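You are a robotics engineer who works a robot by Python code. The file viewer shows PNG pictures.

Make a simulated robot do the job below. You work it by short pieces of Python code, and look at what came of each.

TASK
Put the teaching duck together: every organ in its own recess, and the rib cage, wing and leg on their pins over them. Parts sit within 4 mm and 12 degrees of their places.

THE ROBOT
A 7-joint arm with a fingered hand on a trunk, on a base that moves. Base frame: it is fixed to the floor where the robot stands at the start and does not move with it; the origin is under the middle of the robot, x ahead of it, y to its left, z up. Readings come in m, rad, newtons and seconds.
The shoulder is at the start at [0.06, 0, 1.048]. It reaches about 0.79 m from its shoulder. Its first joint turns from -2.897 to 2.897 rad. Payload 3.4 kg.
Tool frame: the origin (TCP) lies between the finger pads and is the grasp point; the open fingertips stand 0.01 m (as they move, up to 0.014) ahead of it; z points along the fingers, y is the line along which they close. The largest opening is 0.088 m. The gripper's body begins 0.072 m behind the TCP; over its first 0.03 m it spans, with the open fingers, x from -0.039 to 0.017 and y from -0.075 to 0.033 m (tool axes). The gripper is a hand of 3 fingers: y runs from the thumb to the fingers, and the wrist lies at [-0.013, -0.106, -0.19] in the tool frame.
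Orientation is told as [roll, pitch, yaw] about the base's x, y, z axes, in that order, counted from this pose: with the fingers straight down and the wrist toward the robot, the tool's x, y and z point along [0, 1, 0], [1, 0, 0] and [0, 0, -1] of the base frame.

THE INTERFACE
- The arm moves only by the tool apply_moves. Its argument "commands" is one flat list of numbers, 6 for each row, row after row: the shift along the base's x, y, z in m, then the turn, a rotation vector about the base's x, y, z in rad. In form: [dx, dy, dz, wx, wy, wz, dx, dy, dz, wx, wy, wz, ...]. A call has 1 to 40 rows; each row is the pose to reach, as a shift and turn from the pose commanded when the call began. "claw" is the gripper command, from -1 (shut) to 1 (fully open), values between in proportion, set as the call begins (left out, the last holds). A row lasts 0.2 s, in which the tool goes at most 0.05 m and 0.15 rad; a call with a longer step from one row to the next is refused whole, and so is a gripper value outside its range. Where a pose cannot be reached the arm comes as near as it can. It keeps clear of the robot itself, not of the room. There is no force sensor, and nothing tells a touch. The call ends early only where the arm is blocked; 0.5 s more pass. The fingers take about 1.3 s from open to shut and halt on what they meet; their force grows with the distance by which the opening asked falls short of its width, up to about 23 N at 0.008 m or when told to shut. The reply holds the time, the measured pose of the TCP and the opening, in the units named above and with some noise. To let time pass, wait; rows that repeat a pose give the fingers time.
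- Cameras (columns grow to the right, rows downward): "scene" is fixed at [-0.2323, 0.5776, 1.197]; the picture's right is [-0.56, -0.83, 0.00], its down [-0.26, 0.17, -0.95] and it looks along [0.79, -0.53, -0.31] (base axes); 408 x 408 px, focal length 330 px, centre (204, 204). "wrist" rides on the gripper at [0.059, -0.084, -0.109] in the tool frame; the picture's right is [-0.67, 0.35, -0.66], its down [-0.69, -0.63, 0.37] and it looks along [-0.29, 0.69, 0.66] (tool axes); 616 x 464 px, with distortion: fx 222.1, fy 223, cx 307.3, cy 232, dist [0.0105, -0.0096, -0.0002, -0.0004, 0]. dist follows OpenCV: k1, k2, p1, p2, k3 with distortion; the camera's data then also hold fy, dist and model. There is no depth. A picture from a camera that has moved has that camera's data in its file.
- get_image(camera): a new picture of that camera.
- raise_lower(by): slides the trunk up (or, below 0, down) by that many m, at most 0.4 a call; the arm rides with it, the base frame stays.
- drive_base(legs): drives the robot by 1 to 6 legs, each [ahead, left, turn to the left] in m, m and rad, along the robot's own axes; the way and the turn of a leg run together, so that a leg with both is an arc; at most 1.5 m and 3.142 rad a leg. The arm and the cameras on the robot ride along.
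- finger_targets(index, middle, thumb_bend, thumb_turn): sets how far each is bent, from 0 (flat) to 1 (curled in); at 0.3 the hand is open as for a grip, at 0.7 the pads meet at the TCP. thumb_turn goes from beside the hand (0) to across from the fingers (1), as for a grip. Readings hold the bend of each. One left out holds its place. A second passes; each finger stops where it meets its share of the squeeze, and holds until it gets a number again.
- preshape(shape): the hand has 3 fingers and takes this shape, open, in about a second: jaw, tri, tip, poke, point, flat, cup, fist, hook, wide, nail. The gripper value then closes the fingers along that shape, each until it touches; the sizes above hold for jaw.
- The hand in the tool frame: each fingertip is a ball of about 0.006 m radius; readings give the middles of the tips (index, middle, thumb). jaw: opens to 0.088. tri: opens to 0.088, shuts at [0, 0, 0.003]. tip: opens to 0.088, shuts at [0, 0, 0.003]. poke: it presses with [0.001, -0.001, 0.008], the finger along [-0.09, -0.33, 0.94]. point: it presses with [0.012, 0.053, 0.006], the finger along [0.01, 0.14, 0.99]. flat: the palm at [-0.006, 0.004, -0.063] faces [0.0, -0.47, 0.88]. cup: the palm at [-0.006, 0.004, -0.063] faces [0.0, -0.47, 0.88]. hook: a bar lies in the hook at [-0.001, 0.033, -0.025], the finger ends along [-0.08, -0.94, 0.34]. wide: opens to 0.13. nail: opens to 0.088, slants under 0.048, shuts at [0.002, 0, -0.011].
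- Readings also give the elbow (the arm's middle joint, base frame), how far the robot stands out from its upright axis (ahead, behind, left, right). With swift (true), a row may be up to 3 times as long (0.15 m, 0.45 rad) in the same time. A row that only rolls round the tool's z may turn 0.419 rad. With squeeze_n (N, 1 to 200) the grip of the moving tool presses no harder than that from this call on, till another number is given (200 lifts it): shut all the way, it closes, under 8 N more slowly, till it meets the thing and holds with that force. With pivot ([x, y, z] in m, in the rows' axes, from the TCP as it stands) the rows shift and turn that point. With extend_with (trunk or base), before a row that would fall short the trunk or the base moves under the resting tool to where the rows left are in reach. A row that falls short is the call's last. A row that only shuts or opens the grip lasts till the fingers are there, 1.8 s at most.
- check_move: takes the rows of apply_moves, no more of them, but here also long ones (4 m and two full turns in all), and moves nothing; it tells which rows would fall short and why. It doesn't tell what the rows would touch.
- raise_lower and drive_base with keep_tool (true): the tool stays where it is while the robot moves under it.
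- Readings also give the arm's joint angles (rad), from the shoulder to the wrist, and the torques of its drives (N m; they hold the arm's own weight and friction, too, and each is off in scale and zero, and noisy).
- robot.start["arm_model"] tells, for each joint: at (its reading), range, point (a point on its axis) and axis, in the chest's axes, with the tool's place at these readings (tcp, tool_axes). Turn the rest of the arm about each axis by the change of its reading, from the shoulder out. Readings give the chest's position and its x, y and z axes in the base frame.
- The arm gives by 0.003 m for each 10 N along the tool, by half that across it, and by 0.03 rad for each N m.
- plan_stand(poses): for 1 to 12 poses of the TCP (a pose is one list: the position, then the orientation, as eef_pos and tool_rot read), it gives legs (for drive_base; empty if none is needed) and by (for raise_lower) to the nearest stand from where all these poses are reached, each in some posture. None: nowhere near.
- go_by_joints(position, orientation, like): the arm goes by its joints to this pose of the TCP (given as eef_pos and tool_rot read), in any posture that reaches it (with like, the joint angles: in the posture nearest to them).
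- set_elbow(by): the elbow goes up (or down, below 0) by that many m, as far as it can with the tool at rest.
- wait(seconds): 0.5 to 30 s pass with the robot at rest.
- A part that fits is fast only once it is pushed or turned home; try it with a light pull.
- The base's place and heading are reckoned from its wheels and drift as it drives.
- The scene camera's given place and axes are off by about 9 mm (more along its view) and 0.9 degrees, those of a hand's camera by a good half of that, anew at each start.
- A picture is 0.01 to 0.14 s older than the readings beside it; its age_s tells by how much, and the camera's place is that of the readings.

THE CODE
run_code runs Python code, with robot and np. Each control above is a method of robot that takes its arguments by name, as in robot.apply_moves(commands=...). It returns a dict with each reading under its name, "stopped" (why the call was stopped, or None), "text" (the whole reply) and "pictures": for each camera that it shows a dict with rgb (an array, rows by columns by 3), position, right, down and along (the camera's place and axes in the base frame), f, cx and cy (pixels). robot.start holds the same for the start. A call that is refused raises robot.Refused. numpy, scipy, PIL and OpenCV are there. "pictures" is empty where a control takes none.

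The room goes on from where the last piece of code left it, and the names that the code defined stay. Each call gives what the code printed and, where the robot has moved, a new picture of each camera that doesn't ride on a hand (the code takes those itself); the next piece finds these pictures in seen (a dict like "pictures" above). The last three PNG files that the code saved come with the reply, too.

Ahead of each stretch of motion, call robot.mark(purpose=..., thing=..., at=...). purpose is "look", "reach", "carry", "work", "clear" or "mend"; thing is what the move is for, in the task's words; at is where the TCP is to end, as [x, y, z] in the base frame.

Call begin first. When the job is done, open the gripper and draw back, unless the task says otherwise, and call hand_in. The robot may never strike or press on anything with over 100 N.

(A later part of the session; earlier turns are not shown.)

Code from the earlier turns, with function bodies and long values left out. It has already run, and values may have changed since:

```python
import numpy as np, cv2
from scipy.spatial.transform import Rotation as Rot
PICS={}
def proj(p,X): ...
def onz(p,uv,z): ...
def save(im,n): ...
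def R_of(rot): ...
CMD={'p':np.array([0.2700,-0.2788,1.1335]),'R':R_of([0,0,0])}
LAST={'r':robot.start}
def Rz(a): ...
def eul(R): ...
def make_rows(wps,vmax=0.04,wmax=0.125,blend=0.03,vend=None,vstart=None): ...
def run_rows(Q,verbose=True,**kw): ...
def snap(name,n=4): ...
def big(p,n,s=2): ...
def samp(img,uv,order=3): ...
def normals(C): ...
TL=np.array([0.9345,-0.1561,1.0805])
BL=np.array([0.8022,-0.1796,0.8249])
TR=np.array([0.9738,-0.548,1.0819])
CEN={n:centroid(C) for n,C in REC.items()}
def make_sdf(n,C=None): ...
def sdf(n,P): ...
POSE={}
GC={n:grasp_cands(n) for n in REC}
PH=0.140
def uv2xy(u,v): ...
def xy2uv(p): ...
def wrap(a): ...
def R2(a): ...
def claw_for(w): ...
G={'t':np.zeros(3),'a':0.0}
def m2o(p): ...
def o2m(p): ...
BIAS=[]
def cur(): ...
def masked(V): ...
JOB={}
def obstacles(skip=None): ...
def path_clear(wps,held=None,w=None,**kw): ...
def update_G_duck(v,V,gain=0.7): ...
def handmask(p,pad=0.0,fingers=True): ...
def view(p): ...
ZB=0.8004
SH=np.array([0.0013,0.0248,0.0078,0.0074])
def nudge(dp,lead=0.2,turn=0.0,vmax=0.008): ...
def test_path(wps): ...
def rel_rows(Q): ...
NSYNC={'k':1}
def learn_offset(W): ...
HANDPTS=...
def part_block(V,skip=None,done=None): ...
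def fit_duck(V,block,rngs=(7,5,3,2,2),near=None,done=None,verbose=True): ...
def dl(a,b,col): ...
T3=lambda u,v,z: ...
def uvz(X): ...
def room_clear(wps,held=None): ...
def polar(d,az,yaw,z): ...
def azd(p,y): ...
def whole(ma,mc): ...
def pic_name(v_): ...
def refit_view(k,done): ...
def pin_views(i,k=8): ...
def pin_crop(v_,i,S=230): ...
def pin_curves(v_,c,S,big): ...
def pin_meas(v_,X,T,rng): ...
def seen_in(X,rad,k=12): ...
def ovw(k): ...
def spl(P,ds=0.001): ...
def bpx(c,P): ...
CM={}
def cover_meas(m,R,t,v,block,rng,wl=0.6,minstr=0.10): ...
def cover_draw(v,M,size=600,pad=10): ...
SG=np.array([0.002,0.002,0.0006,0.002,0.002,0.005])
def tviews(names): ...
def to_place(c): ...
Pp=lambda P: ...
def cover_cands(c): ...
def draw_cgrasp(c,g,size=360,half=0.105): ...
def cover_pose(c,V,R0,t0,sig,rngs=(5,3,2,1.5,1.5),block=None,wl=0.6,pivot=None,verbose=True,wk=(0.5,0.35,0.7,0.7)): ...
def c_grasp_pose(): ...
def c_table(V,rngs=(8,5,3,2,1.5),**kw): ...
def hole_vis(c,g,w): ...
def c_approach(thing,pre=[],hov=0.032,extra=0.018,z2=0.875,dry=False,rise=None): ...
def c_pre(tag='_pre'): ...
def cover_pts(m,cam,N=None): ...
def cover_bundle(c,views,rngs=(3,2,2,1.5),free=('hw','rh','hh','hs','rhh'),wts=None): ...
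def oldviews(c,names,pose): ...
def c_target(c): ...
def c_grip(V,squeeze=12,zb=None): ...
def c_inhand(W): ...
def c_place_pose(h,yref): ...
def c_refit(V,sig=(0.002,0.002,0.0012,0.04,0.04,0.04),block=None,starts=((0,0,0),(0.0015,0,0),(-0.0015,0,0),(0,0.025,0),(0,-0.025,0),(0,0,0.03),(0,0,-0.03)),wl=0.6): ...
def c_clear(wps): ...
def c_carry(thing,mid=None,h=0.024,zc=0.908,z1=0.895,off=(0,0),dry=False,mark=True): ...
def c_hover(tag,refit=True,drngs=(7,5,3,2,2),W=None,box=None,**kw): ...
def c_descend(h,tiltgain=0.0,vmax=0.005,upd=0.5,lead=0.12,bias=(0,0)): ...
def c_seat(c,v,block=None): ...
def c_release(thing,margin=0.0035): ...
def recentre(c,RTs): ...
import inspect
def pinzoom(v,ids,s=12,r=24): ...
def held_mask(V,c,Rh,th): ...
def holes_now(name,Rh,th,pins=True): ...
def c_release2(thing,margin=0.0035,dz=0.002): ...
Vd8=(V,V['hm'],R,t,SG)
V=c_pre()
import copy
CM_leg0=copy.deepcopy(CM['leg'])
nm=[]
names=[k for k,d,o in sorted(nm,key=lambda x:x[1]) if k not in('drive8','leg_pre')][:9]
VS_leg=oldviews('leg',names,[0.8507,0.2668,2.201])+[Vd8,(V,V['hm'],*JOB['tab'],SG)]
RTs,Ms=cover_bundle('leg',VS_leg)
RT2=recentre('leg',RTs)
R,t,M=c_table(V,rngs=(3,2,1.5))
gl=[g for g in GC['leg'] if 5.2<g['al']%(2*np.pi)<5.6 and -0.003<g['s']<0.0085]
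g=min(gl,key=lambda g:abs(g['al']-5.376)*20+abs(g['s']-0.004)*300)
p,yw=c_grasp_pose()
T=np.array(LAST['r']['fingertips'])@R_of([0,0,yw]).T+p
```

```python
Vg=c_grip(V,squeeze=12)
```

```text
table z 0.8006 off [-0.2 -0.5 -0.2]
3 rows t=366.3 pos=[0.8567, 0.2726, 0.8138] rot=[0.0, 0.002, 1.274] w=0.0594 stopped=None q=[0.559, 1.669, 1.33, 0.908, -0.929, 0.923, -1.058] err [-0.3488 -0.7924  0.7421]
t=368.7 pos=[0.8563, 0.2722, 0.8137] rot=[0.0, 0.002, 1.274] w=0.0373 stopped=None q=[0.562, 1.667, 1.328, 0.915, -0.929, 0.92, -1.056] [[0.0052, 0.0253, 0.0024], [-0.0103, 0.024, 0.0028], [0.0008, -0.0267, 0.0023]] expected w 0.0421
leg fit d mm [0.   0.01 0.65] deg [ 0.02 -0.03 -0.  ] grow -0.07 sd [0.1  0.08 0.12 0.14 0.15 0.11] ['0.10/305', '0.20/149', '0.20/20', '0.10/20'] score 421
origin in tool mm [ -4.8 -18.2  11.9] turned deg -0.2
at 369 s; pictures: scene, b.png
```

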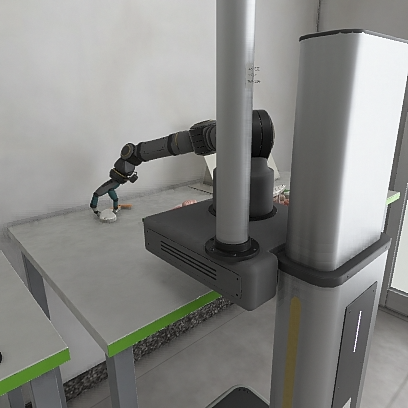

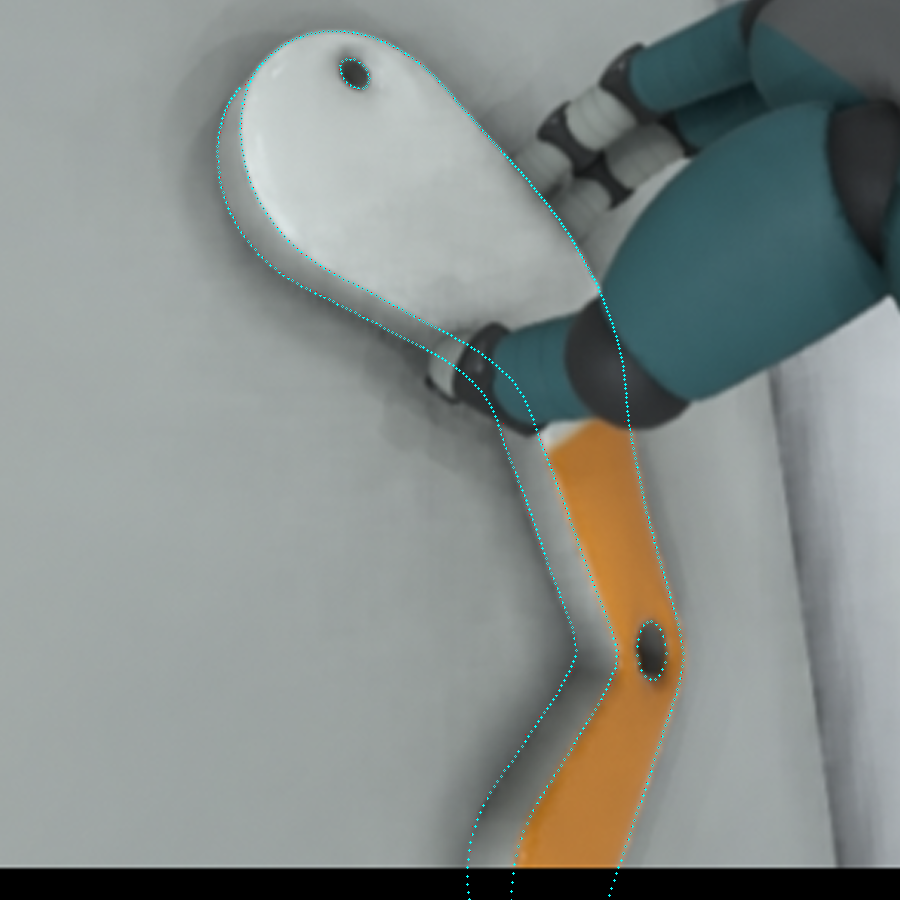

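```python
c_carry('leg',z1=0.893,zc=0.906,dry=True)
p,yw=c_place_pose(0.0,JOB['y2'])
robot.mark(purpose='carry',thing='leg',at=m2o(p).tolist())
r=nudge([0,0,0.02],lead=0.3,vmax=0.01)
Vl=view(snap('leg_lift'));Rh,th_,M=c_refit(Vl);print(LAST['r']['width'],LAST['r']['fingertips'])
save(cover_draw(Vl,M,800),'b.png')
```

```text
clearances mm {'pins': 6.8, 'rib': 18.6, 'wing': 8.0, 'organs': 24.7} {'chart': 175, 'by': 0, 'wall': 76, 'console': 297}
3 rows t=369.7 pos=[0.8563, 0.2724, 0.8346] rot=[0.0, 0.002, 1.274] w=0.0374 stopped=None q=[0.583, 1.623, 1.33, 0.956, -0.918, 0.934, -1.025] err [-0.7488 -0.9924  1.5421]
leg fit d mm [ 0.   -0.    0.01] deg [0.01 0.01 0.01] grow -0.09 sd [0.1  0.11 0.17 0.19 0.2  0.13] ['0.20/302', '0.20/156', '0.20/20', '0.10/20'] score 412
change in the hand (tool axes) mm [0.2 0.  0.6] deg [-0.9  1.1 -0. ]
0.0374 [[0.0052, 0.0253, 0.0024], [-0.0103, 0.024, 0.0028], [0.0008, -0.0267, 0.0023]]
at 370 s; pictures: scene, b.png
```

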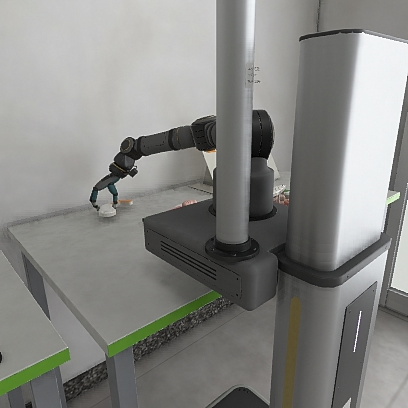

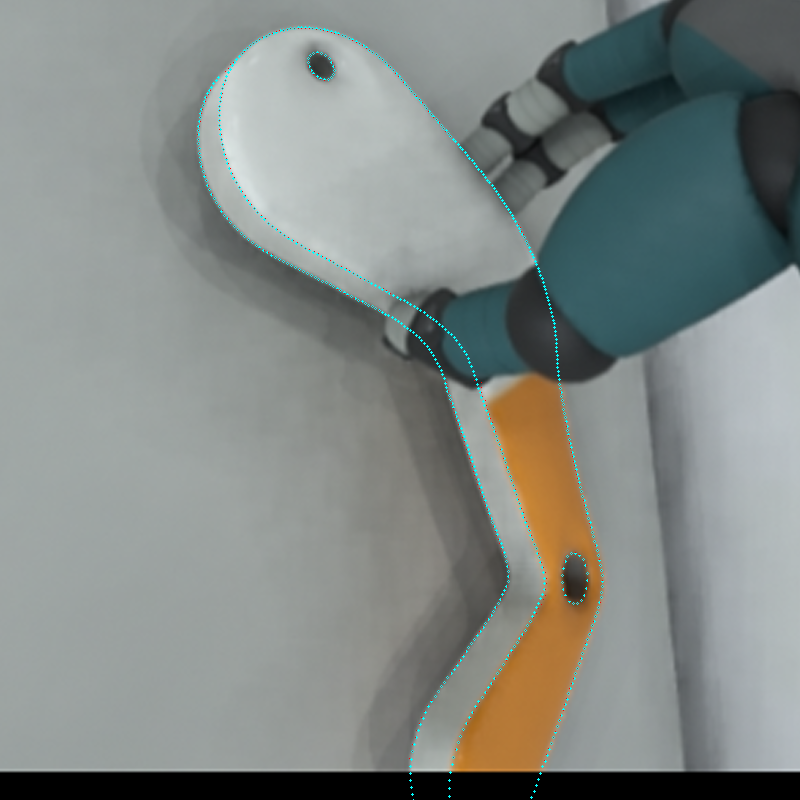

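```python
JOB['Rh'],JOB['th']=Rh,th_
r=c_carry('leg',z1=0.895,zc=0.912,h=0.040,mark=False)
v=c_hover('_hover',drngs=(8,6,4,3,2,2),starts=((0,0,0),(0,0,0.03),(0,0,-0.03),(0,0,0.06),(0,0.025,0),(0,-0.025,0)))
big(masked(JOB['V']),'a.png');print(r['chest position'])
```

```text
clearances mm {'pins': 14.0, 'rib': 25.3, 'wing': 21.5, 'organs': 38.4} {'chart': 177, 'by': 0, 'wall': 76, 'console': 297}
21 rows t=375.3 pos=[0.4768, -0.2453, 0.9076] rot=[0.002, 0.0, -0.927] w=0.0002 stopped=None q=[1.861, 0.428, 0.508, 2.196, -0.815, -0.051, 0.422] err [-2.5374 -1.6528  1.4037]
[[0.0068, 0.0003, 0.0031], [-0.0092, 0.0031, 0.0035], [-0.0019, -0.0021, 0.0022]] elbow [0.298, 0.0062, 1.3358]
leg fit d mm [ 0.11 -0.08 -0.18] deg [-0.23  0.29 -0.22] grow -0.02 sd [0.24 0.3  0.45 0.71 0.48 0.55] ['0.60/137', '0.50/104', '0.60/1', '1.10/7'] score 86
change in the hand (tool axes) mm [-0.4  1.4  1.6] deg [-1.9 -0.5  0.9]
duck fit: d mm [-2.31 -2.57  0.16] mrad [ 0.6 -0.  -0.3] bias 0.00 0.06 med 0.13 mm 0 28 pin pts 75 sd [0.15 0.16 0.2  1.38 1.34 1.13]
holes - pins mm [[-2.92, -4.33], [-2.79, -6.6]] underside over the shoulders mm [37.7 41.9] turn deg -1.02 tilt [-2.3  1.8]
[0.2453, 0.1332, 1.1111]
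at 376 s; pictures: scene, b.png, a.png
```

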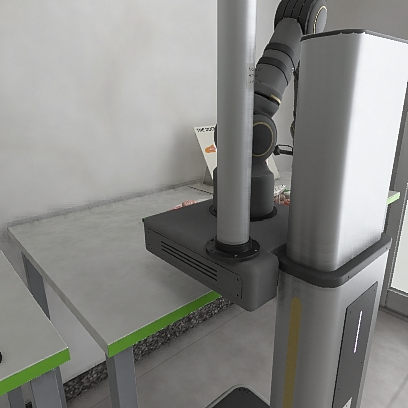

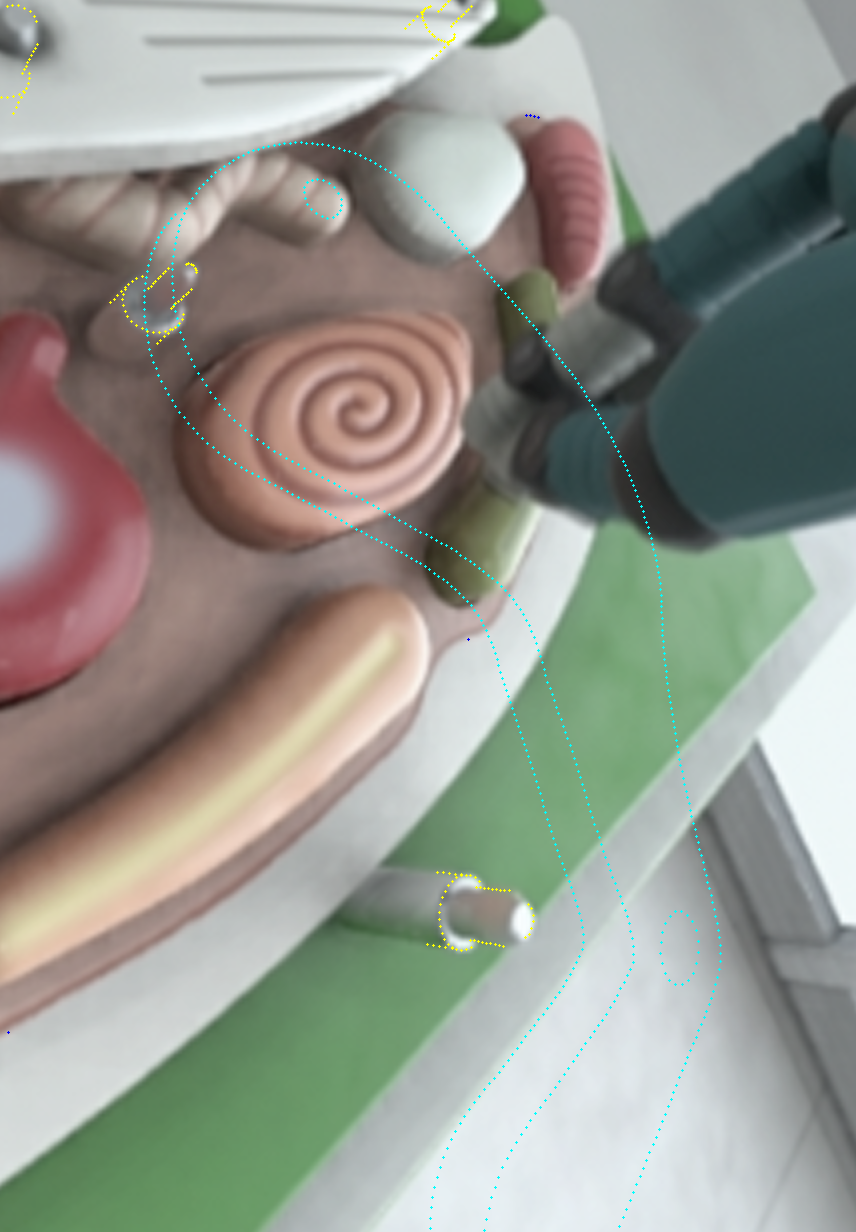

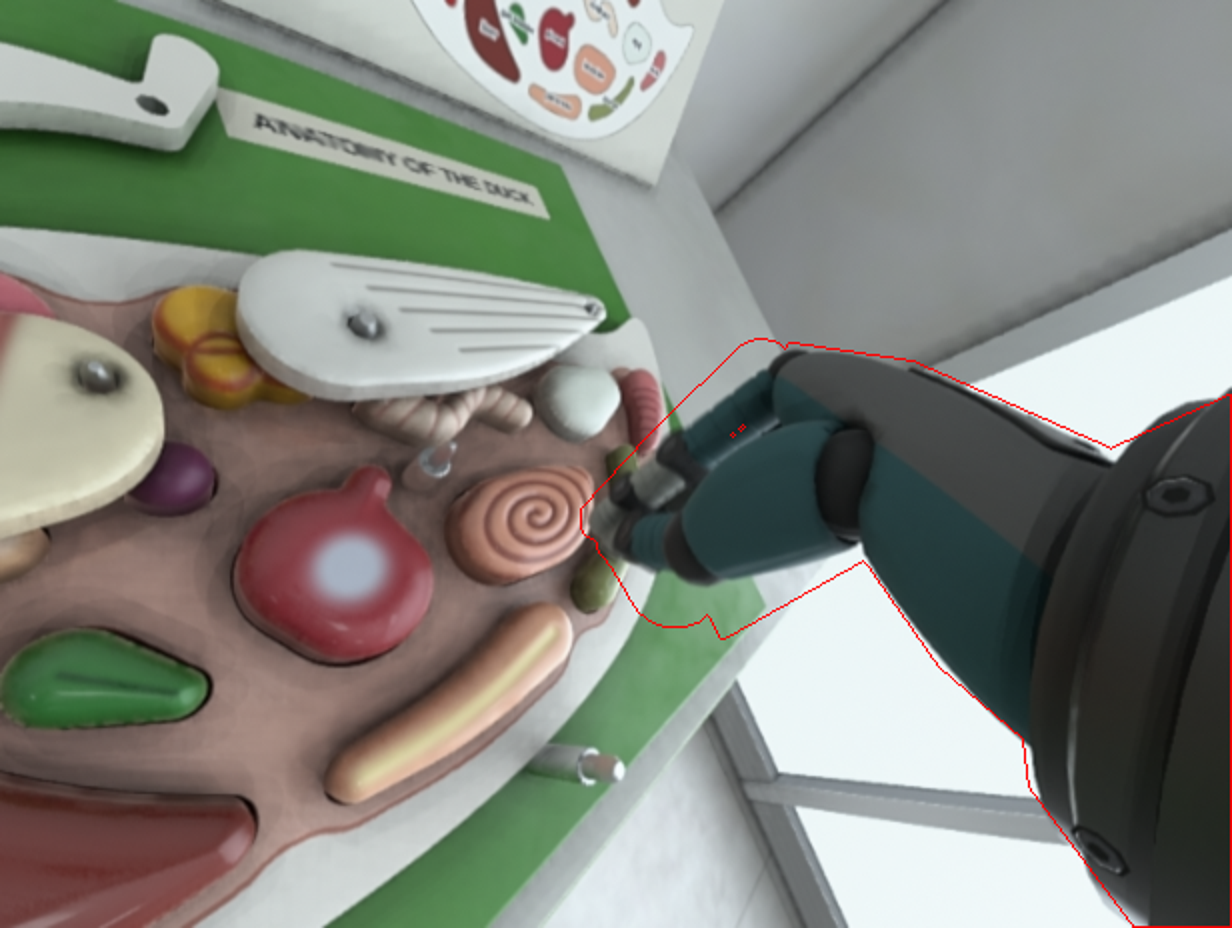

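```python
V=view(PICS['leg_hover']);V['pb']=np.zeros((464,616),np.uint8);v,X,E=fit_duck(V,part_block(V),(6,4,3,2,2))
update_G_duck(v,V,0.8)
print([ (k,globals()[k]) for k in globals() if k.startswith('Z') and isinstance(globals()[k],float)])
for z in (0.824,0.828,0.832):
    P=onz(v,np.array([[76,52.],[95,30],[0,45]]),z);print(z,P.round(4).tolist(),[xy2uv(p_[:2]).round(3).tolist() for p_ in P])
im=cv2.resize(v['rgb'][0:130,0:200],None,fx=6,fy=6,interpolation=cv2.INTER_CUBIC);save(im,'a.png')
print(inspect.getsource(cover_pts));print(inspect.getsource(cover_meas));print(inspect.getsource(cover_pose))
```

```text
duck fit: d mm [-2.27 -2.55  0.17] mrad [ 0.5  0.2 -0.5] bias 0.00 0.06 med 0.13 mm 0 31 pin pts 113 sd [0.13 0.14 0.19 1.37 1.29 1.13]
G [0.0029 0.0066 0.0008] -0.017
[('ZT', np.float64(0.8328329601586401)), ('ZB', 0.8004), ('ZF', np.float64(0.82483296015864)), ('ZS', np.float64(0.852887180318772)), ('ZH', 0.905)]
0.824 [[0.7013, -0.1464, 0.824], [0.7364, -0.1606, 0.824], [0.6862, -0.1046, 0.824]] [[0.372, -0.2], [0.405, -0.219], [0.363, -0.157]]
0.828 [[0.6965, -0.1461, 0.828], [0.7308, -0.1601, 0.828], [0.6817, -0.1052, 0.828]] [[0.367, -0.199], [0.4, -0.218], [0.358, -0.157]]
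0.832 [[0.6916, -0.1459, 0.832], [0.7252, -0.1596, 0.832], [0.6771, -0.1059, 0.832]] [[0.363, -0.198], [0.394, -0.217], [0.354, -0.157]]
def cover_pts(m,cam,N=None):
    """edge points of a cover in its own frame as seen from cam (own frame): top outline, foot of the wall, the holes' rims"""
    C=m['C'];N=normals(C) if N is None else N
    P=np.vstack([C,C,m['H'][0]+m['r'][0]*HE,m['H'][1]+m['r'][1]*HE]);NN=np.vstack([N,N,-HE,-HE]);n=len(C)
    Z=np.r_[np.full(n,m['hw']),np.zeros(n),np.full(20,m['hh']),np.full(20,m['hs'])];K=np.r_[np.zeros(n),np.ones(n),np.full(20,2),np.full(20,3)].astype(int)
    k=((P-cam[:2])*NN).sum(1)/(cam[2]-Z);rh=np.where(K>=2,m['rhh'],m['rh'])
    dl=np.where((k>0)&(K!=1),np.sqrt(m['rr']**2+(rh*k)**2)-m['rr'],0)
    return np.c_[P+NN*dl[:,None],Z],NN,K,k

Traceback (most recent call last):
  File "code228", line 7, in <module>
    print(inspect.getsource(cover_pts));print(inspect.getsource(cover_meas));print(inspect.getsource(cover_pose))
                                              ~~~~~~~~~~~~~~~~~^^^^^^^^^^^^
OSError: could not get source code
at 376 s; pictures: a.png
```

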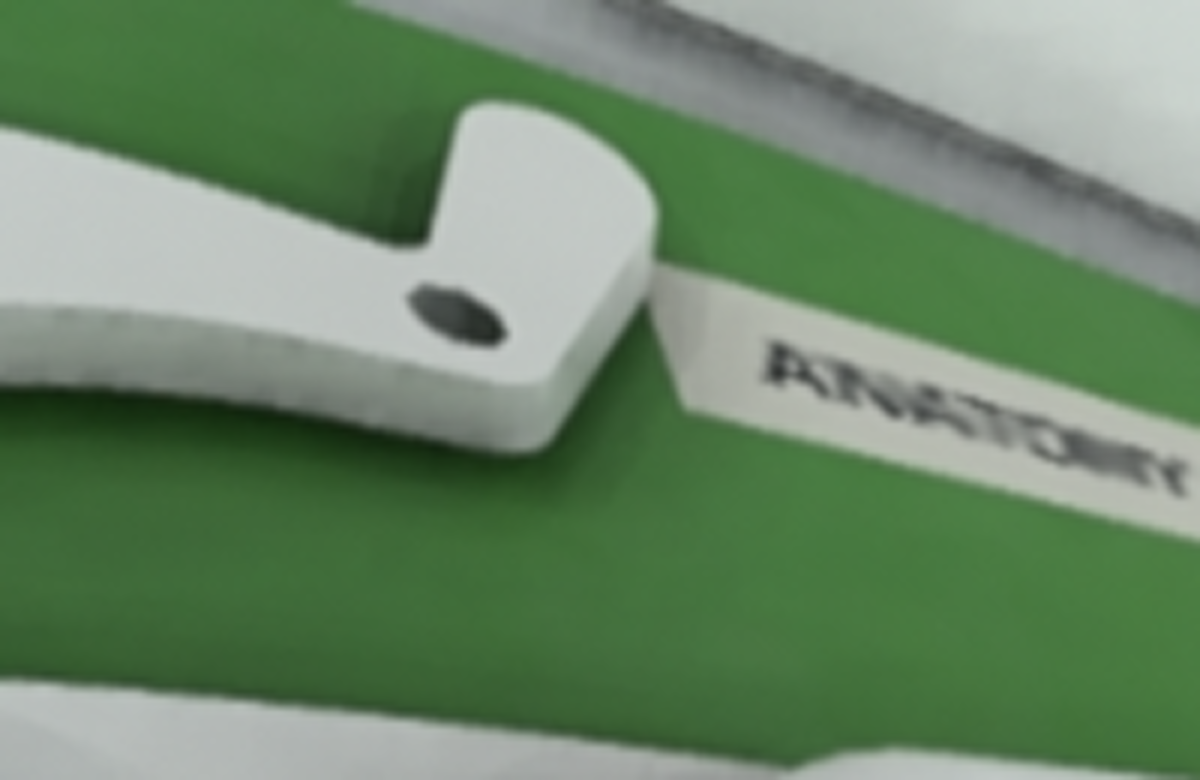

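```python
from scipy.spatial import ConvexHull
C=CM['leg']['C'];hl=ConvexHull(C);Hh=C[hl.vertices];ed=np.roll(Hh,-1,0)-Hh;ln=np.linalg.norm(ed,axis=1)
for i in np.argsort(-ln)[:3]:
    a=Hh[i];t_=ed[i]/ln[i];n_=np.array([-t_[1],t_[0]]);print('edge',a.round(4),(a+ed[i]).round(4),'len %.3f'%ln[i],'angle %.1f'%np.degrees(np.arctan2(t_[1],t_[0])),'COM along %.4f height %.4f'%(-a@t_,-a@n_),'total height %.4f'%((C-a)@n_).max())
i=np.argmax(ln);SA,SB=Hh[i],Hh[i]+ed[i];st=ed[i]/ln[i];sn=np.array([-st[1],st[0]])
print(HANDPTS.round(3))
am=robot.start['arm_model'];print(am)
im=np.full((450,900,3),255,np.uint8);Pp=lambda p_:(int(100+((p_-SA)@st)*4500),int(420-((p_-SA)@sn)*4500))
cv2.polylines(im,[np.array([Pp(p_) for p_ in C])],True,(200,0,0),1);cv2.line(im,(0,420),(900,420),(0,0,0));cv2.circle(im,Pp(np.zeros(2)),3,(200,0,0),-1)
for k in range(1,9): cv2.line(im,(0,420-45*k),(20,420-45*k),(0,0,0))
for h_,r_ in zip(CM['leg']['H'],CM['leg']['r']): cv2.circle(im,Pp(h_),int(r_*4500),(200,0,0),1)
save(im,'a.png')
```

```text
edge [0.04   0.0434] [-0.0822  0.0315] len 0.123 angle -174.5 COM along 0.0440 height 0.0393 total height 0.0750
edge [-0.0684 -0.0238] [-0.0139 -0.0351] len 0.056 angle -11.8 COM along 0.0621 height 0.0372 total height 0.0890
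edge [ 0.0349 -0.0217] [ 0.0563 -0.007 ] len 0.026 angle 34.6 COM along -0.0164 height 0.0377 total height 0.1118
[[ 0.     0.045  0.     0.012]
 [ 0.    -0.045  0.     0.012]
 [ 0.     0.04  -0.05   0.022]
 [-0.005 -0.02  -0.085  0.035]
 [-0.013 -0.064 -0.134  0.045]
 [-0.013 -0.106 -0.19   0.055]
 [ 0.059 -0.088 -0.112  0.025]
 [ 0.03  -0.08  -0.13   0.025]]
{'at': [0.08622, -0.28013, -0.95435, 1.77779, 0.34837, 1.21161, -1.1315], 'range': [[-2.86234, 2.86234], [-1.46608, 2.05949], [-2.56563, 2.56563], [0.03491, 2.56563], [-2.86234, 2.86234], [-2.00713, 2.00713], [-3.00197, 3.00197]], 'point': [[0.0608, -0.0001, -0.1532], [0.0609, -0.0002, 0.0003], [0.0394, 0.0017, 0.0754], [0.0059, -0.0235, 0.256], [0.0528, -0.113, 0.2852], [0.1646, -0.2919, 0.2764], [0.2067, -0.2919, 0.2205]], 'axis': [[-0.0008, 0.0001, -1.0], [0.0861, 0.9963, 0.0001], [-0.2747, 0.0237, 0.9613], [0.8312, 0.5085, 0.225], [0.5296, -0.8472, -0.0417], [0.7234, 0.4254, 0.5438], [0.6008, 0.0001, -0.7994]], 'slides': [False, False, False, False, False, False, False], 'tcp': [0.2703, -0.2792, 0.0865], 'tool_axes': [[-0.0001, 1.0, 0.0], [1.0, 0.0001, -0.0012], [-0.0012, 0.0, -1.0]]}
at 376 s; pictures: a.png
```

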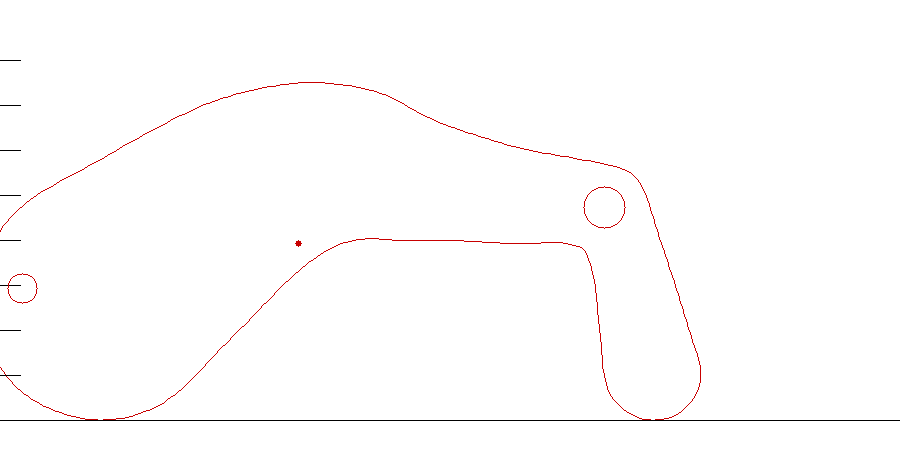

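```python
m0=CM['leg'];mF=copy.deepcopy(m0);mF['C']=(m0['C']*[1,-1])[::-1].copy();mF['H']=m0['H']*[1,-1];mF.update(rh=0.0001,rhh=0.0001,hw=0.0109,hh=0.0109,hs=0.0109)
CM['legF']=mF;make_sdf('legF',mF['C']+0.0013*normals(mF['C']));print(normals(mF['C'])[:1],mF['C'][:1],normals(m0['C'])[-1:],m0['C'][-1:])
best=None
for zt in (0.822,0.826,0.830):
    Pa=onz(v,np.array([[76,52.5]]),zt)[0]
    for th in np.radians([80,85,90,95,100,105,110])+PH:
        t0=np.r_[Pa[:2]-R2(th)@mF['H'][0],zt-0.0109]
        try: o=cover_pose('legF',v,Rz(th),t0,(0.005,0.005,0.004,0.03,0.03,0.1),(6,4,3,2,1.5),verbose=False)
        except Exception as e: print(e);continue
        if best is None or o[2]['score']>best[2]['score']: best=o
R,t,M=cover_pose('legF',v,best[0],best[1],(0.005,0.005,0.004,0.03,0.03,0.1),(2,1.5,1.5));print(t,xy2uv(t[:2]),Rot.from_matrix(R).as_euler('xyz'))
save(cover_draw(v,M,900),'b.png');RF,tF=R,t
```

```text
[[0.6766 0.7364]] [[0.0602 0.0038]] [[ 0.6766 -0.7364]] [[ 0.0602 -0.0038]]
Traceback (most recent call last):
  File "code230", line 7, in <module>
    t0=np.r_[Pa[:2]-R2(th)@mF['H'][0],zt-0.0109]
             ~~^^^^
IndexError: invalid index to scalar variable.
at 376 s; pictures: none, as the robot has not moved
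```

```python
best=None
for zt in (0.822,0.826,0.830):
    Pa=onz(v,np.array([[76,52.5]]),zt).reshape(3)
    for th in np.radians([80,85,90,95,100,105,110])+PH:
        t0=np.r_[Pa[:2]-R2(th)@mF['H'][0],zt-0.0109]
        try: o=cover_pose('legF',v,Rz(th),t0,(0.005,0.005,0.004,0.03,0.03,0.1),(6,4,3,2,1.5),verbose=False)
        except Exception as e: print(e);continue
        if best is None or o[2]['score']>best[2]['score']: best=o
R,t,M=cover_pose('legF',v,best[0],best[1],(0.005,0.005,0.004,0.03,0.03,0.1),(2,1.5,1.5));print(t,xy2uv(t[:2]),Rot.from_matrix(R).as_euler('xyz'))
im=cv2.resize(v['rgb'][0:130,0:200],None,fx=6,fy=6,interpolation=cv2.INTER_CUBIC)
for u in M['U'][M['vis']]: cv2.circle(im,tuple(((u+0.5)*6-0.5).round().astype(int).tolist()),1,(0,255,255),-1)
save(im,'a.png');RF,tF=R,t
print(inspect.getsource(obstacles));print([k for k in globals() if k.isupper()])
```

```text
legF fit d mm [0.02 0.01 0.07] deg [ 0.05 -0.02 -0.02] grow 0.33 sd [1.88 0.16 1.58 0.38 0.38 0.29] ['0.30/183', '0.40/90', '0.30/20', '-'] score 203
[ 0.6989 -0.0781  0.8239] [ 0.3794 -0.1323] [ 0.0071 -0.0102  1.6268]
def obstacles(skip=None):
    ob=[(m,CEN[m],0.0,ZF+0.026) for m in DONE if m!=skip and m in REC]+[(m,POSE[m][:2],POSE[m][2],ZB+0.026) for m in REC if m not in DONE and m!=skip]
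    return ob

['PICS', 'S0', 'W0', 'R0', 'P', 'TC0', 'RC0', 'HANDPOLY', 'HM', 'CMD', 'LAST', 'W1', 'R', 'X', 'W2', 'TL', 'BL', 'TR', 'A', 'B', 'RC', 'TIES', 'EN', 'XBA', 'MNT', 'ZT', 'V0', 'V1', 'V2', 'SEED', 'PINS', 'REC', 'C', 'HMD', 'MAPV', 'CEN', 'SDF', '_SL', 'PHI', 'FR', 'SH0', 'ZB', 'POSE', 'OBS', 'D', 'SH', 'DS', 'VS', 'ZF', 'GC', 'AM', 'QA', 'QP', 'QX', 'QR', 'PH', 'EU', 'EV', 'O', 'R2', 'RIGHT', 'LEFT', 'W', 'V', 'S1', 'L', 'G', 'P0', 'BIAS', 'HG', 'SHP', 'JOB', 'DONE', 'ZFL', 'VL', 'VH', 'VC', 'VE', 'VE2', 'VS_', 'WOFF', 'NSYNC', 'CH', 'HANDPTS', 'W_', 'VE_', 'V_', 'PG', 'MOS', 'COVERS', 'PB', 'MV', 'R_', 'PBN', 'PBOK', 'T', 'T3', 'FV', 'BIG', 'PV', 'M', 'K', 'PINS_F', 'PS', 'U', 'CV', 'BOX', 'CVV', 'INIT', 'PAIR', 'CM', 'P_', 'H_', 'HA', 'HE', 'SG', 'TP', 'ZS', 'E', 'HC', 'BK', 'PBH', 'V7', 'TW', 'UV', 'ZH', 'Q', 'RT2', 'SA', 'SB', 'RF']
at 376 s; pictures: a.png
```

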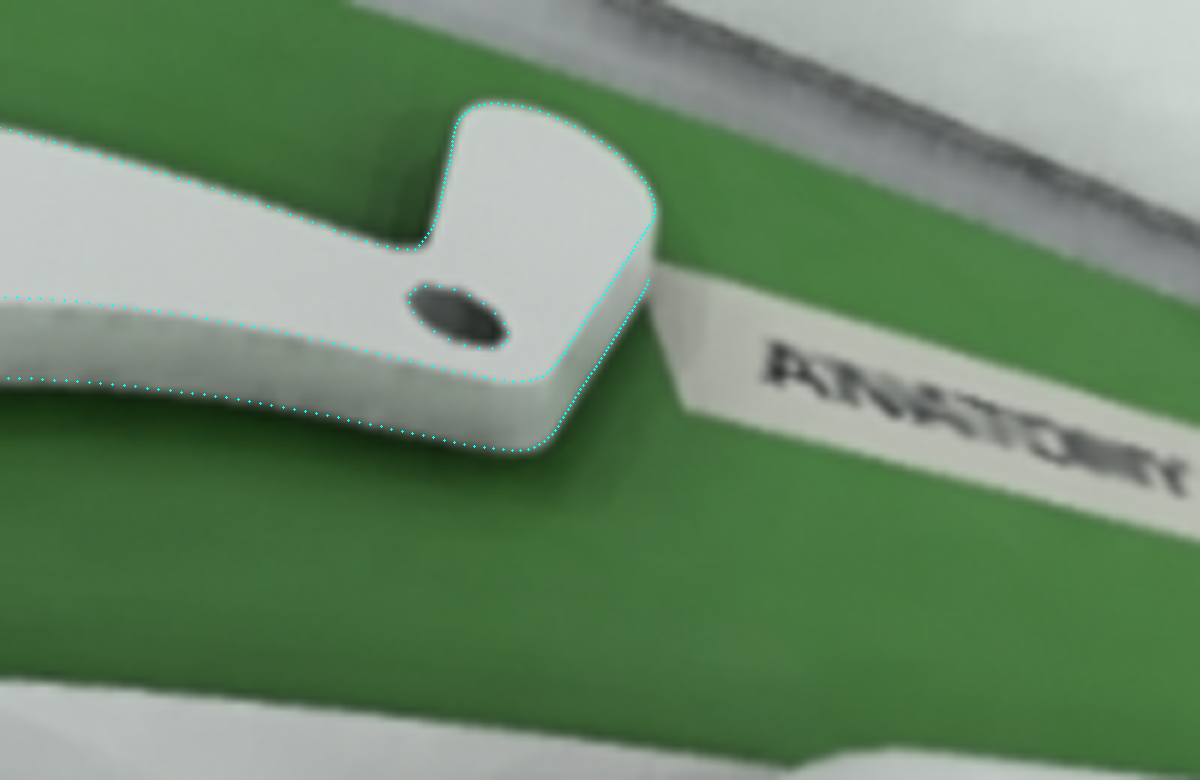

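```python
def contacts(n,al,s):
    ts=np.arange(0.055,-0.03,-0.0001);lim=0.006-SH[0];a=np.array([np.cos(al),np.sin(al)]);b=np.array([-a[1],a[0]]);res=[]
    for sg,ds in ((1,0.005),(1,-0.0095),(-1,0)):
        P=(s+ds)*b+sg*ts[:,None]*a;d=sdf(n,P);free=np.where(d>=lim)[0]
        k=np.argmax(d<lim)
        if k==0: return None
        gr=np.array([sdf(n,P[k]+e)-sdf(n,P[k]-e) for e in np.eye(2)*0.001]);gr/=np.linalg.norm(gr);res.append((P[k],sg*ts[k],np.arctan2(gr@b,sg*gr@a)))
    (Pi,ai,ni),(Pm,am_,nm),(Pt,at,nt)=res
    return dict(al=al,s=s,c=s*b+a*((ai+am_)/2+at)/2,w=(ai+am_)/2-at-0.012,cost=0,balls=np.array([Pi,Pm,Pt]),a=a,dif=ai-am_,ns=(ni,nm,nt))
FL=np.array([1,-1]);saF,stF,snF=SA*FL,st*FL,sn*FL
rows=[]
for al in np.radians(np.arange(-140,-84,3)):
    for s in np.arange(-0.026,0.01,0.002):
        g=contacts('legF',al,s)
        if g is None: continue
        ni,nm,nt=g['ns'];g['cost']=(g['dif']/0.0015)**2+(nt/0.14)**2+((ni+nm)/2/0.14)**2+(s/0.012)**2+(max(abs(ni),abs(nm))/0.45)**2;rows.append(g)
rows.sort(key=lambda g:g['cost'])
for g in rows[:25]: print('al %.0f s %.3f w %.4f cost %.2f'%(np.degrees(g['al']),g['s'],g['w'],g['cost']),np.round(g['ns'],2),'dif %.4f'%g['dif'],'TCP height %.4f along %.4f roll %.0f'%((g['c']-saF)@snF,(g['c']-saF)@stF,np.degrees(np.arcsin(g['a']@stF))),'COM y %.4f'%(-g['c']@g['a']))
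print(np.degrees(np.arctan2(-snF[1],-snF[0])))
```

```text
al -131 s 0.004 w 0.0437 cost 1.88 [-0.18  0.21 -0.17] dif 0.0005 TCP height 0.0503 along 0.0313 roll 35 COM y 0.0163
al -128 s 0.002 w 0.0429 cost 2.05 [-0.21  0.29 -0.16] dif 0.0007 TCP height 0.0516 along 0.0338 roll 32 COM y 0.0158
al -134 s 0.006 w 0.0446 cost 2.30 [-0.14  0.17 -0.19] dif 0.0004 TCP height 0.0488 along 0.0288 roll 38 COM y 0.0169
al -134 s 0.008 w 0.0450 cost 2.40 [-0.15  0.09 -0.17] dif 0.0008 TCP height 0.0477 along 0.0271 roll 38 COM y 0.0171
al -131 s 0.006 w 0.0441 cost 2.43 [-0.2   0.09 -0.15] dif 0.0012 TCP height 0.0492 along 0.0296 roll 35 COM y 0.0165
al -125 s -0.000 w 0.0421 cost 2.48 [-0.24  0.37 -0.16] dif 0.0007 TCP height 0.0528 along 0.0364 roll 29 COM y 0.0154
al -113 s -0.006 w 0.0395 cost 2.65 [-0.39  0.36 -0.15] dif 0.0011 TCP height 0.0555 along 0.0452 roll 17 COM y 0.0150
al -122 s -0.002 w 0.0415 cost 2.68 [-0.27  0.42 -0.17] dif 0.0004 TCP height 0.0538 along 0.0391 roll 26 COM y 0.0152
al -128 s 0.004 w 0.0433 cost 2.70 [-0.24  0.12 -0.14] dif 0.0016 TCP height 0.0506 along 0.0321 roll 32 COM y 0.0160
al -110 s -0.008 w 0.0388 cost 2.73 [-0.41  0.32 -0.15] dif 0.0006 TCP height 0.0560 along 0.0480 roll 14 COM y 0.0152
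al -116 s -0.004 w 0.0403 cost 2.74 [-0.36  0.36 -0.15] dif 0.0014 TCP height 0.0548 along 0.0425 roll 20 COM y 0.0151
al -113 s -0.008 w 0.0392 cost 2.76 [-0.35  0.37 -0.17] dif -0.0005 TCP height 0.0559 along 0.0472 roll 17 COM y 0.0149
al -125 s 0.002 w 0.0425 cost 2.77 [-0.27  0.18 -0.14] dif 0.0017 TCP height 0.0519 along 0.0346 roll 29 COM y 0.0156
al -119 s -0.004 w 0.0407 cost 2.80 [-0.3   0.44 -0.17] dif 0.0001 TCP height 0.0546 along 0.0418 roll 23 COM y 0.0149
al -116 s -0.006 w 0.0401 cost 2.81 [-0.33  0.43 -0.17] dif -0.0002 TCP height 0.0553 along 0.0445 roll 20 COM y 0.0149
al -119 s -0.002 w 0.0409 cost 2.93 [-0.33  0.33 -0.14] dif 0.0017 TCP height 0.0540 along 0.0398 roll 23 COM y 0.0151
al -137 s 0.008 w 0.0456 cost 2.93 [-0.1   0.16 -0.21] dif 0.0000 TCP height 0.0473 along 0.0263 roll 41 COM y 0.0177
al -122 s -0.000 w 0.0417 cost 2.94 [-0.3   0.26 -0.14] dif 0.0018 TCP height 0.0531 along 0.0372 roll 26 COM y 0.0154
al -134 s 0.004 w 0.0443 cost 3.25 [-0.12  0.31 -0.2 ] dif -0.0004 TCP height 0.0499 along 0.0305 roll 38 COM y 0.0167
al -131 s 0.008 w 0.0445 cost 3.32 [-0.2   0.02 -0.14] dif 0.0017 TCP height 0.0481 along 0.0279 roll 35 COM y 0.0165
al -110 s -0.010 w 0.0384 cost 3.41 [-0.36  0.3  -0.19] dif -0.0008 TCP height 0.0564 along 0.0499 roll 14 COM y 0.0151
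al -131 s 0.002 w 0.0435 cost 3.47 [-0.15  0.4  -0.19] dif -0.0004 TCP height 0.0512 along 0.0331 roll 35 COM y 0.0161
al -107 s -0.010 w 0.0379 cost 3.57 [-0.43  0.25 -0.17] dif 0.0003 TCP height 0.0564 along 0.0508 roll 11 COM y 0.0154
al -137 s 0.006 w 0.0452 cost 3.70 [-0.09  0.26 -0.22] dif -0.0007 TCP height 0.0484 along 0.0280 roll 41 COM y 0.0174
al -128 s -0.000 w 0.0427 cost 4.08 [-0.18  0.47 -0.19] dif -0.0005 TCP height 0.0524 along 0.0357 roll 32 COM y 0.0155
-95.53861793463327
at 376 s; pictures: none, as the robot has not moved
```

```python
print(BIAS,NSYNC,G,CMD)
print('board corners',[xy2uv(np.array(x)[:2]).round(3) for x in (TL,TR,BL) if len(np.array(x).shape)==1])
Wv=view(PICS['leg_way'])
for z in (0.812,0.816,0.82): print(z,xy2uv(onz(Wv,np.array([[246.5,194.5]]),z).reshape(3)[:2]),xy2uv(onz(Wv,np.array([[0,69.]]),z).reshape(3)[:2]),xy2uv(onz(Wv,np.array([[184,460.]]),z).reshape(3)[:2]))
print(o2m(LAST['r']['chest position']),LAST['r']['joint angles'])
```

```text
[] {'k': 2} {'t': array([0.0029, 0.0066, 0.0008]), 'a': np.float64(-0.017016732652956525)} {'p': array([ 0.4793, -0.2436,  0.9062]), 'R': array([[ 0.7989,  0.6015,  0.    ],
       [ 0.6015, -0.7989,  0.    ],
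       [ 0.    ,  0.    , -1.    ]]), 'yaw': np.float64(-0.9254247120590606)}
board corners [array([ 0.602, -0.242]), array([ 0.586, -0.636]), array([ 0.467, -0.247])]
0.812 [0.4453 0.1414] [0.2515 0.1414] [ 0.4475 -0.0789]
0.816 [0.4439 0.1381] [0.254  0.1381] [ 0.4461 -0.0778]
0.82 [0.4426 0.1348] [0.2565 0.1348] [ 0.4447 -0.0767]
[0.2402 0.1307 1.1103] [1.861, 0.428, 0.508, 2.196, -0.815, -0.051, 0.422]
at 376 s; pictures: none, as the robot has not moved
```

```python
from scipy.spatial.transform import Slerp
def curR(): return o2m(CMD['p']),Rz(-G['a'])@CMD['R']
def rrows(wps,vmax=0.04,wmax=0.125,blend=0.025,vend=0.006,vstart=0.008,start=None):
    """wps: (position, rotation matrix) in the map; a smooth path as Euler rows in the odometry frame"""
    W_=[start or curR()]+list(wps);P=np.array([w[0] for w in W_]);Rs=Rot.from_matrix([w[1] for w in W_])
    L=[max(np.linalg.norm(P[i+1]-P[i]),(Rs[i+1]*Rs[i].inv()).magnitude()*vmax/wmax,1e-6) for i in range(len(P)-1)];s=np.r_[0,np.cumsum(L)];n=max(int(s[-1]/0.0005),4);ss=np.linspace(0,s[-1],n+1);ss[-1]=s[-1]
    q=Slerp(s,Rs)(ss).as_quat()
    for i in range(1,len(q)):
        if q[i]@q[i-1]<0: q[i]*=-1
    Q=np.c_[np.stack([np.interp(ss,s,P[:,k]) for k in range(3)],1),q];k=min(int(blend/ss[1]),n//2-1)
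    if k>1 and len(wps)>1:
        pad=np.vstack([2*Q[0]-Q[k:0:-1],Q,2*Q[-1]-Q[-2:-k-2:-1]]);ker=np.hanning(2*k+1);ker/=ker.sum();Q=np.stack([np.convolve(pad[:,j],ker,'valid') for j in range(7)],1)
    d=np.maximum(np.linalg.norm(np.diff(Q[:,:3],axis=0),axis=1),2*np.linalg.norm(np.diff(Q[:,3:],axis=0),axis=1)*vmax/wmax);s=np.r_[0,np.cumsum(d)];acc=0.014
    vv=np.minimum(vmax,np.minimum(np.sqrt(vstart**2+2*acc*s),np.sqrt(vend**2+2*acc*0.7*(s[-1]-s))));t=np.r_[0,np.cumsum(d/(0.5*(vv[1:]+vv[:-1])))];N=max(int(np.ceil(t[-1]-1e-6)),1);tt=np.linspace(0,t[-1],N+1)[1:]
    Q=np.stack([np.interp(tt,t,Q[:,j]) for j in range(7)],1)
    return np.array([np.r_[m2o(x[:3]),eul(Rz(G['a'])@Rot.from_quat(x[3:]).as_matrix())] for x in Q])
def rtest(wps):
    Q=rrows(wps);k=int(np.ceil(len(Q)/40));return robot.check_move(commands=rel_rows(Q[::-1][::k][::-1]))['text']
def Ry(a): return Rot.from_rotvec([0,a,0]).as_matrix()
def Rtilt(psi,th,de=0): return Rz(psi)@Ry(th)@R_of([0,0,de])
gF=contacts('legF',np.radians(-113),-0.007);print(gF)
POSE['legF']=np.r_[tF[:2],1.6268];JOB.clear();JOB.update(n='legF',g=gF,y1=wrap(gF['al']+1.6268),zb=0.820)
pgF,yF=c_grasp_pose();DE=wrap(gF['al']-np.arctan2(-snF[1],-snF[0]));print(pgF,xy2uv(pgF[:2]),yF,DE)
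for su,sv,ps in [(0.40,0.30,-90),(0.40,0.30,-70),(0.40,0.30,-50),(0.45,0.30,-70),(0.35,0.32,-60),(0.35,0.32,-40),(0.5,0.3,-80)]:
    psi=np.radians(ps)+PH;S=np.r_[uv2xy(su,sv),ZB+0.056];dd=-np.array([np.cos(psi),np.sin(psi),0])
    w1=[(pgF+[0,0,0.07],R_of([0,0,yF])),(pgF,R_of([0,0,yF])),(np.r_[pgF[:2],0.92],R_of([0,0,yF])),(np.r_[(pgF[:2]+S[:2])/2,0.925],Rtilt(0.5*(psi+DE+yF)-DE,0.5,DE)),(S+[0,0,0.03],Rtilt(psi,np.pi/2,DE)),(S,Rtilt(psi,np.pi/2,DE))]
    w2=[(S-0.025*dd,Rtilt(psi,np.pi/2,DE)),(S-0.03*dd+[0,0,0.06],Rtilt(psi,0.9,DE/2)),(S+[0,0,0.05],Rtilt(psi,0)),(S+[0,0,0.012],Rtilt(psi,0)),(S-0.046*dd-[0,0,0.005],Rtilt(psi,0.8)),(S-0.06*dd-[0,0,0.044],Rtilt(psi,0))]
    print(su,sv,ps,'|',rtest(w1).split('\n')[0][:300],'|',rtest(w1+w2).split('\n')[0][:300])
```

```text
{'al': np.float64(-1.9722220547535925), 's': -0.007, 'c': array([-0.0006,  0.0165]), 'w': np.float64(0.03944999999999832), 'cost': 0, 'balls': array([[-0.0061, -0.0093],
       [-0.0193, -0.0033],
       [ 0.0095,  0.0402]]), 'a': array([-0.3907, -0.9205]), 'dif': np.float64(0.0003000000000000086), 'ns': (np.float64(-0.3709665721671545), np.float64(0.37661188481990737), np.float64(-0.15921095684687878))}
[ 0.6834 -0.0799  0.8315] [ 0.3638 -0.132 ] -0.34542205475359244 -0.30475860898933727
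0.4 0.3 -90 | every row is in reach | every row is in reach
0.4 0.3 -70 | every row is in reach | every row is in reach
0.4 0.3 -50 | every row is in reach | every row is in reach
0.45 0.3 -70 | every row is in reach | every row is in reach
0.35 0.32 -60 | every row is in reach | every row is in reach
0.35 0.32 -40 | every row is in reach | every row is in reach
0.5 0.3 -80 | every row is in reach | every row is in reach
at 376 s; pictures: scene
```

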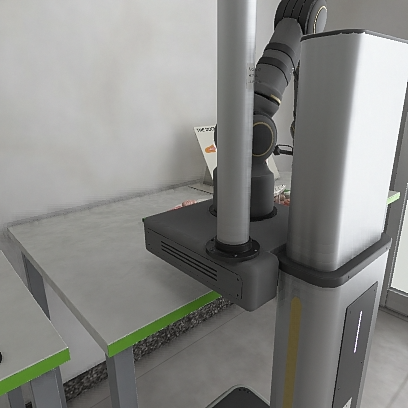

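```python
p0,e0=cur()
wps=[(np.r_[pgF[:2]+0.15*(p0[:2]-pgF[:2]),0.903],[0,0,yF+0.1*(e0[2]-yF)]),(np.r_[pgF[:2],0.872],[0,0,yF])]
print(path_clear(wps,blend=0.025,w=0.06),room_clear(wps+[(pgF,[0,0,yF])]),test_path(wps)[:60])
robot.mark(purpose='mend',thing='leg',at=m2o(pgF).tolist())
Q=make_rows([(m2o(p_),[e[0],e[1],e[2]+G['a']]) for p_,e in wps],blend=0.025);r=run_rows(Q,claw=claw_for(gF['w']+0.018))
W=snap('legF_pre');learn_offset(W);V=view(W);V['pb']=np.zeros((464,616),np.uint8);v,X,E=fit_duck(V,part_block(V),(5,4,3,2,2))
R,t,M=cover_pose('legF',v,RF,tF-[0,0,0.002],(0.005,0.005,0.004,0.03,0.03,0.05),(8,6,4,3,2,1.5));print(t,Rot.from_matrix(R).as_euler('xyz'))
big(V,'a.png');save(cover_draw(v,M,900),'b.png')
```

```text
{} {'chart': 109, 'by': 0, 'wall': 286, 'console': 591} every row is in reach
fingertips at the last pose, as now be
10 rows t=378.7 pos=[0.6834, -0.0856, 0.8737] rot=[-0.002, -0.005, -0.364] w=0.0591 stopped=None q=[0.949, 0.539, 0.215, 2.114, -0.571, -0.148, 0.276] err [-1.4801 -0.6918  0.9028]
aim offset mm [-0.7 -0.6  0.9]
duck fit: d mm [ 0.95 -0.19 -0.27] mrad [-0.4 -0.   0.7] bias 0.00 -0.02 med 0.10 mm 0 194 pin pts 7 sd [0.17 0.15 0.23 1.14 1.48 0.62]
legF fit d mm [ 6.2   0.02 -2.67] deg [-0.35 -0.17 -0.12] grow 0.22 sd [0.34 0.17 0.52 0.34 0.38 0.33] ['0.30/286', '0.20/128', '-', '0.30/20'] score 375
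[ 0.7051 -0.078   0.8193] [ 0.0045 -0.0039  1.6247]
at 379 s; pictures: scene, a.png, b.png
```

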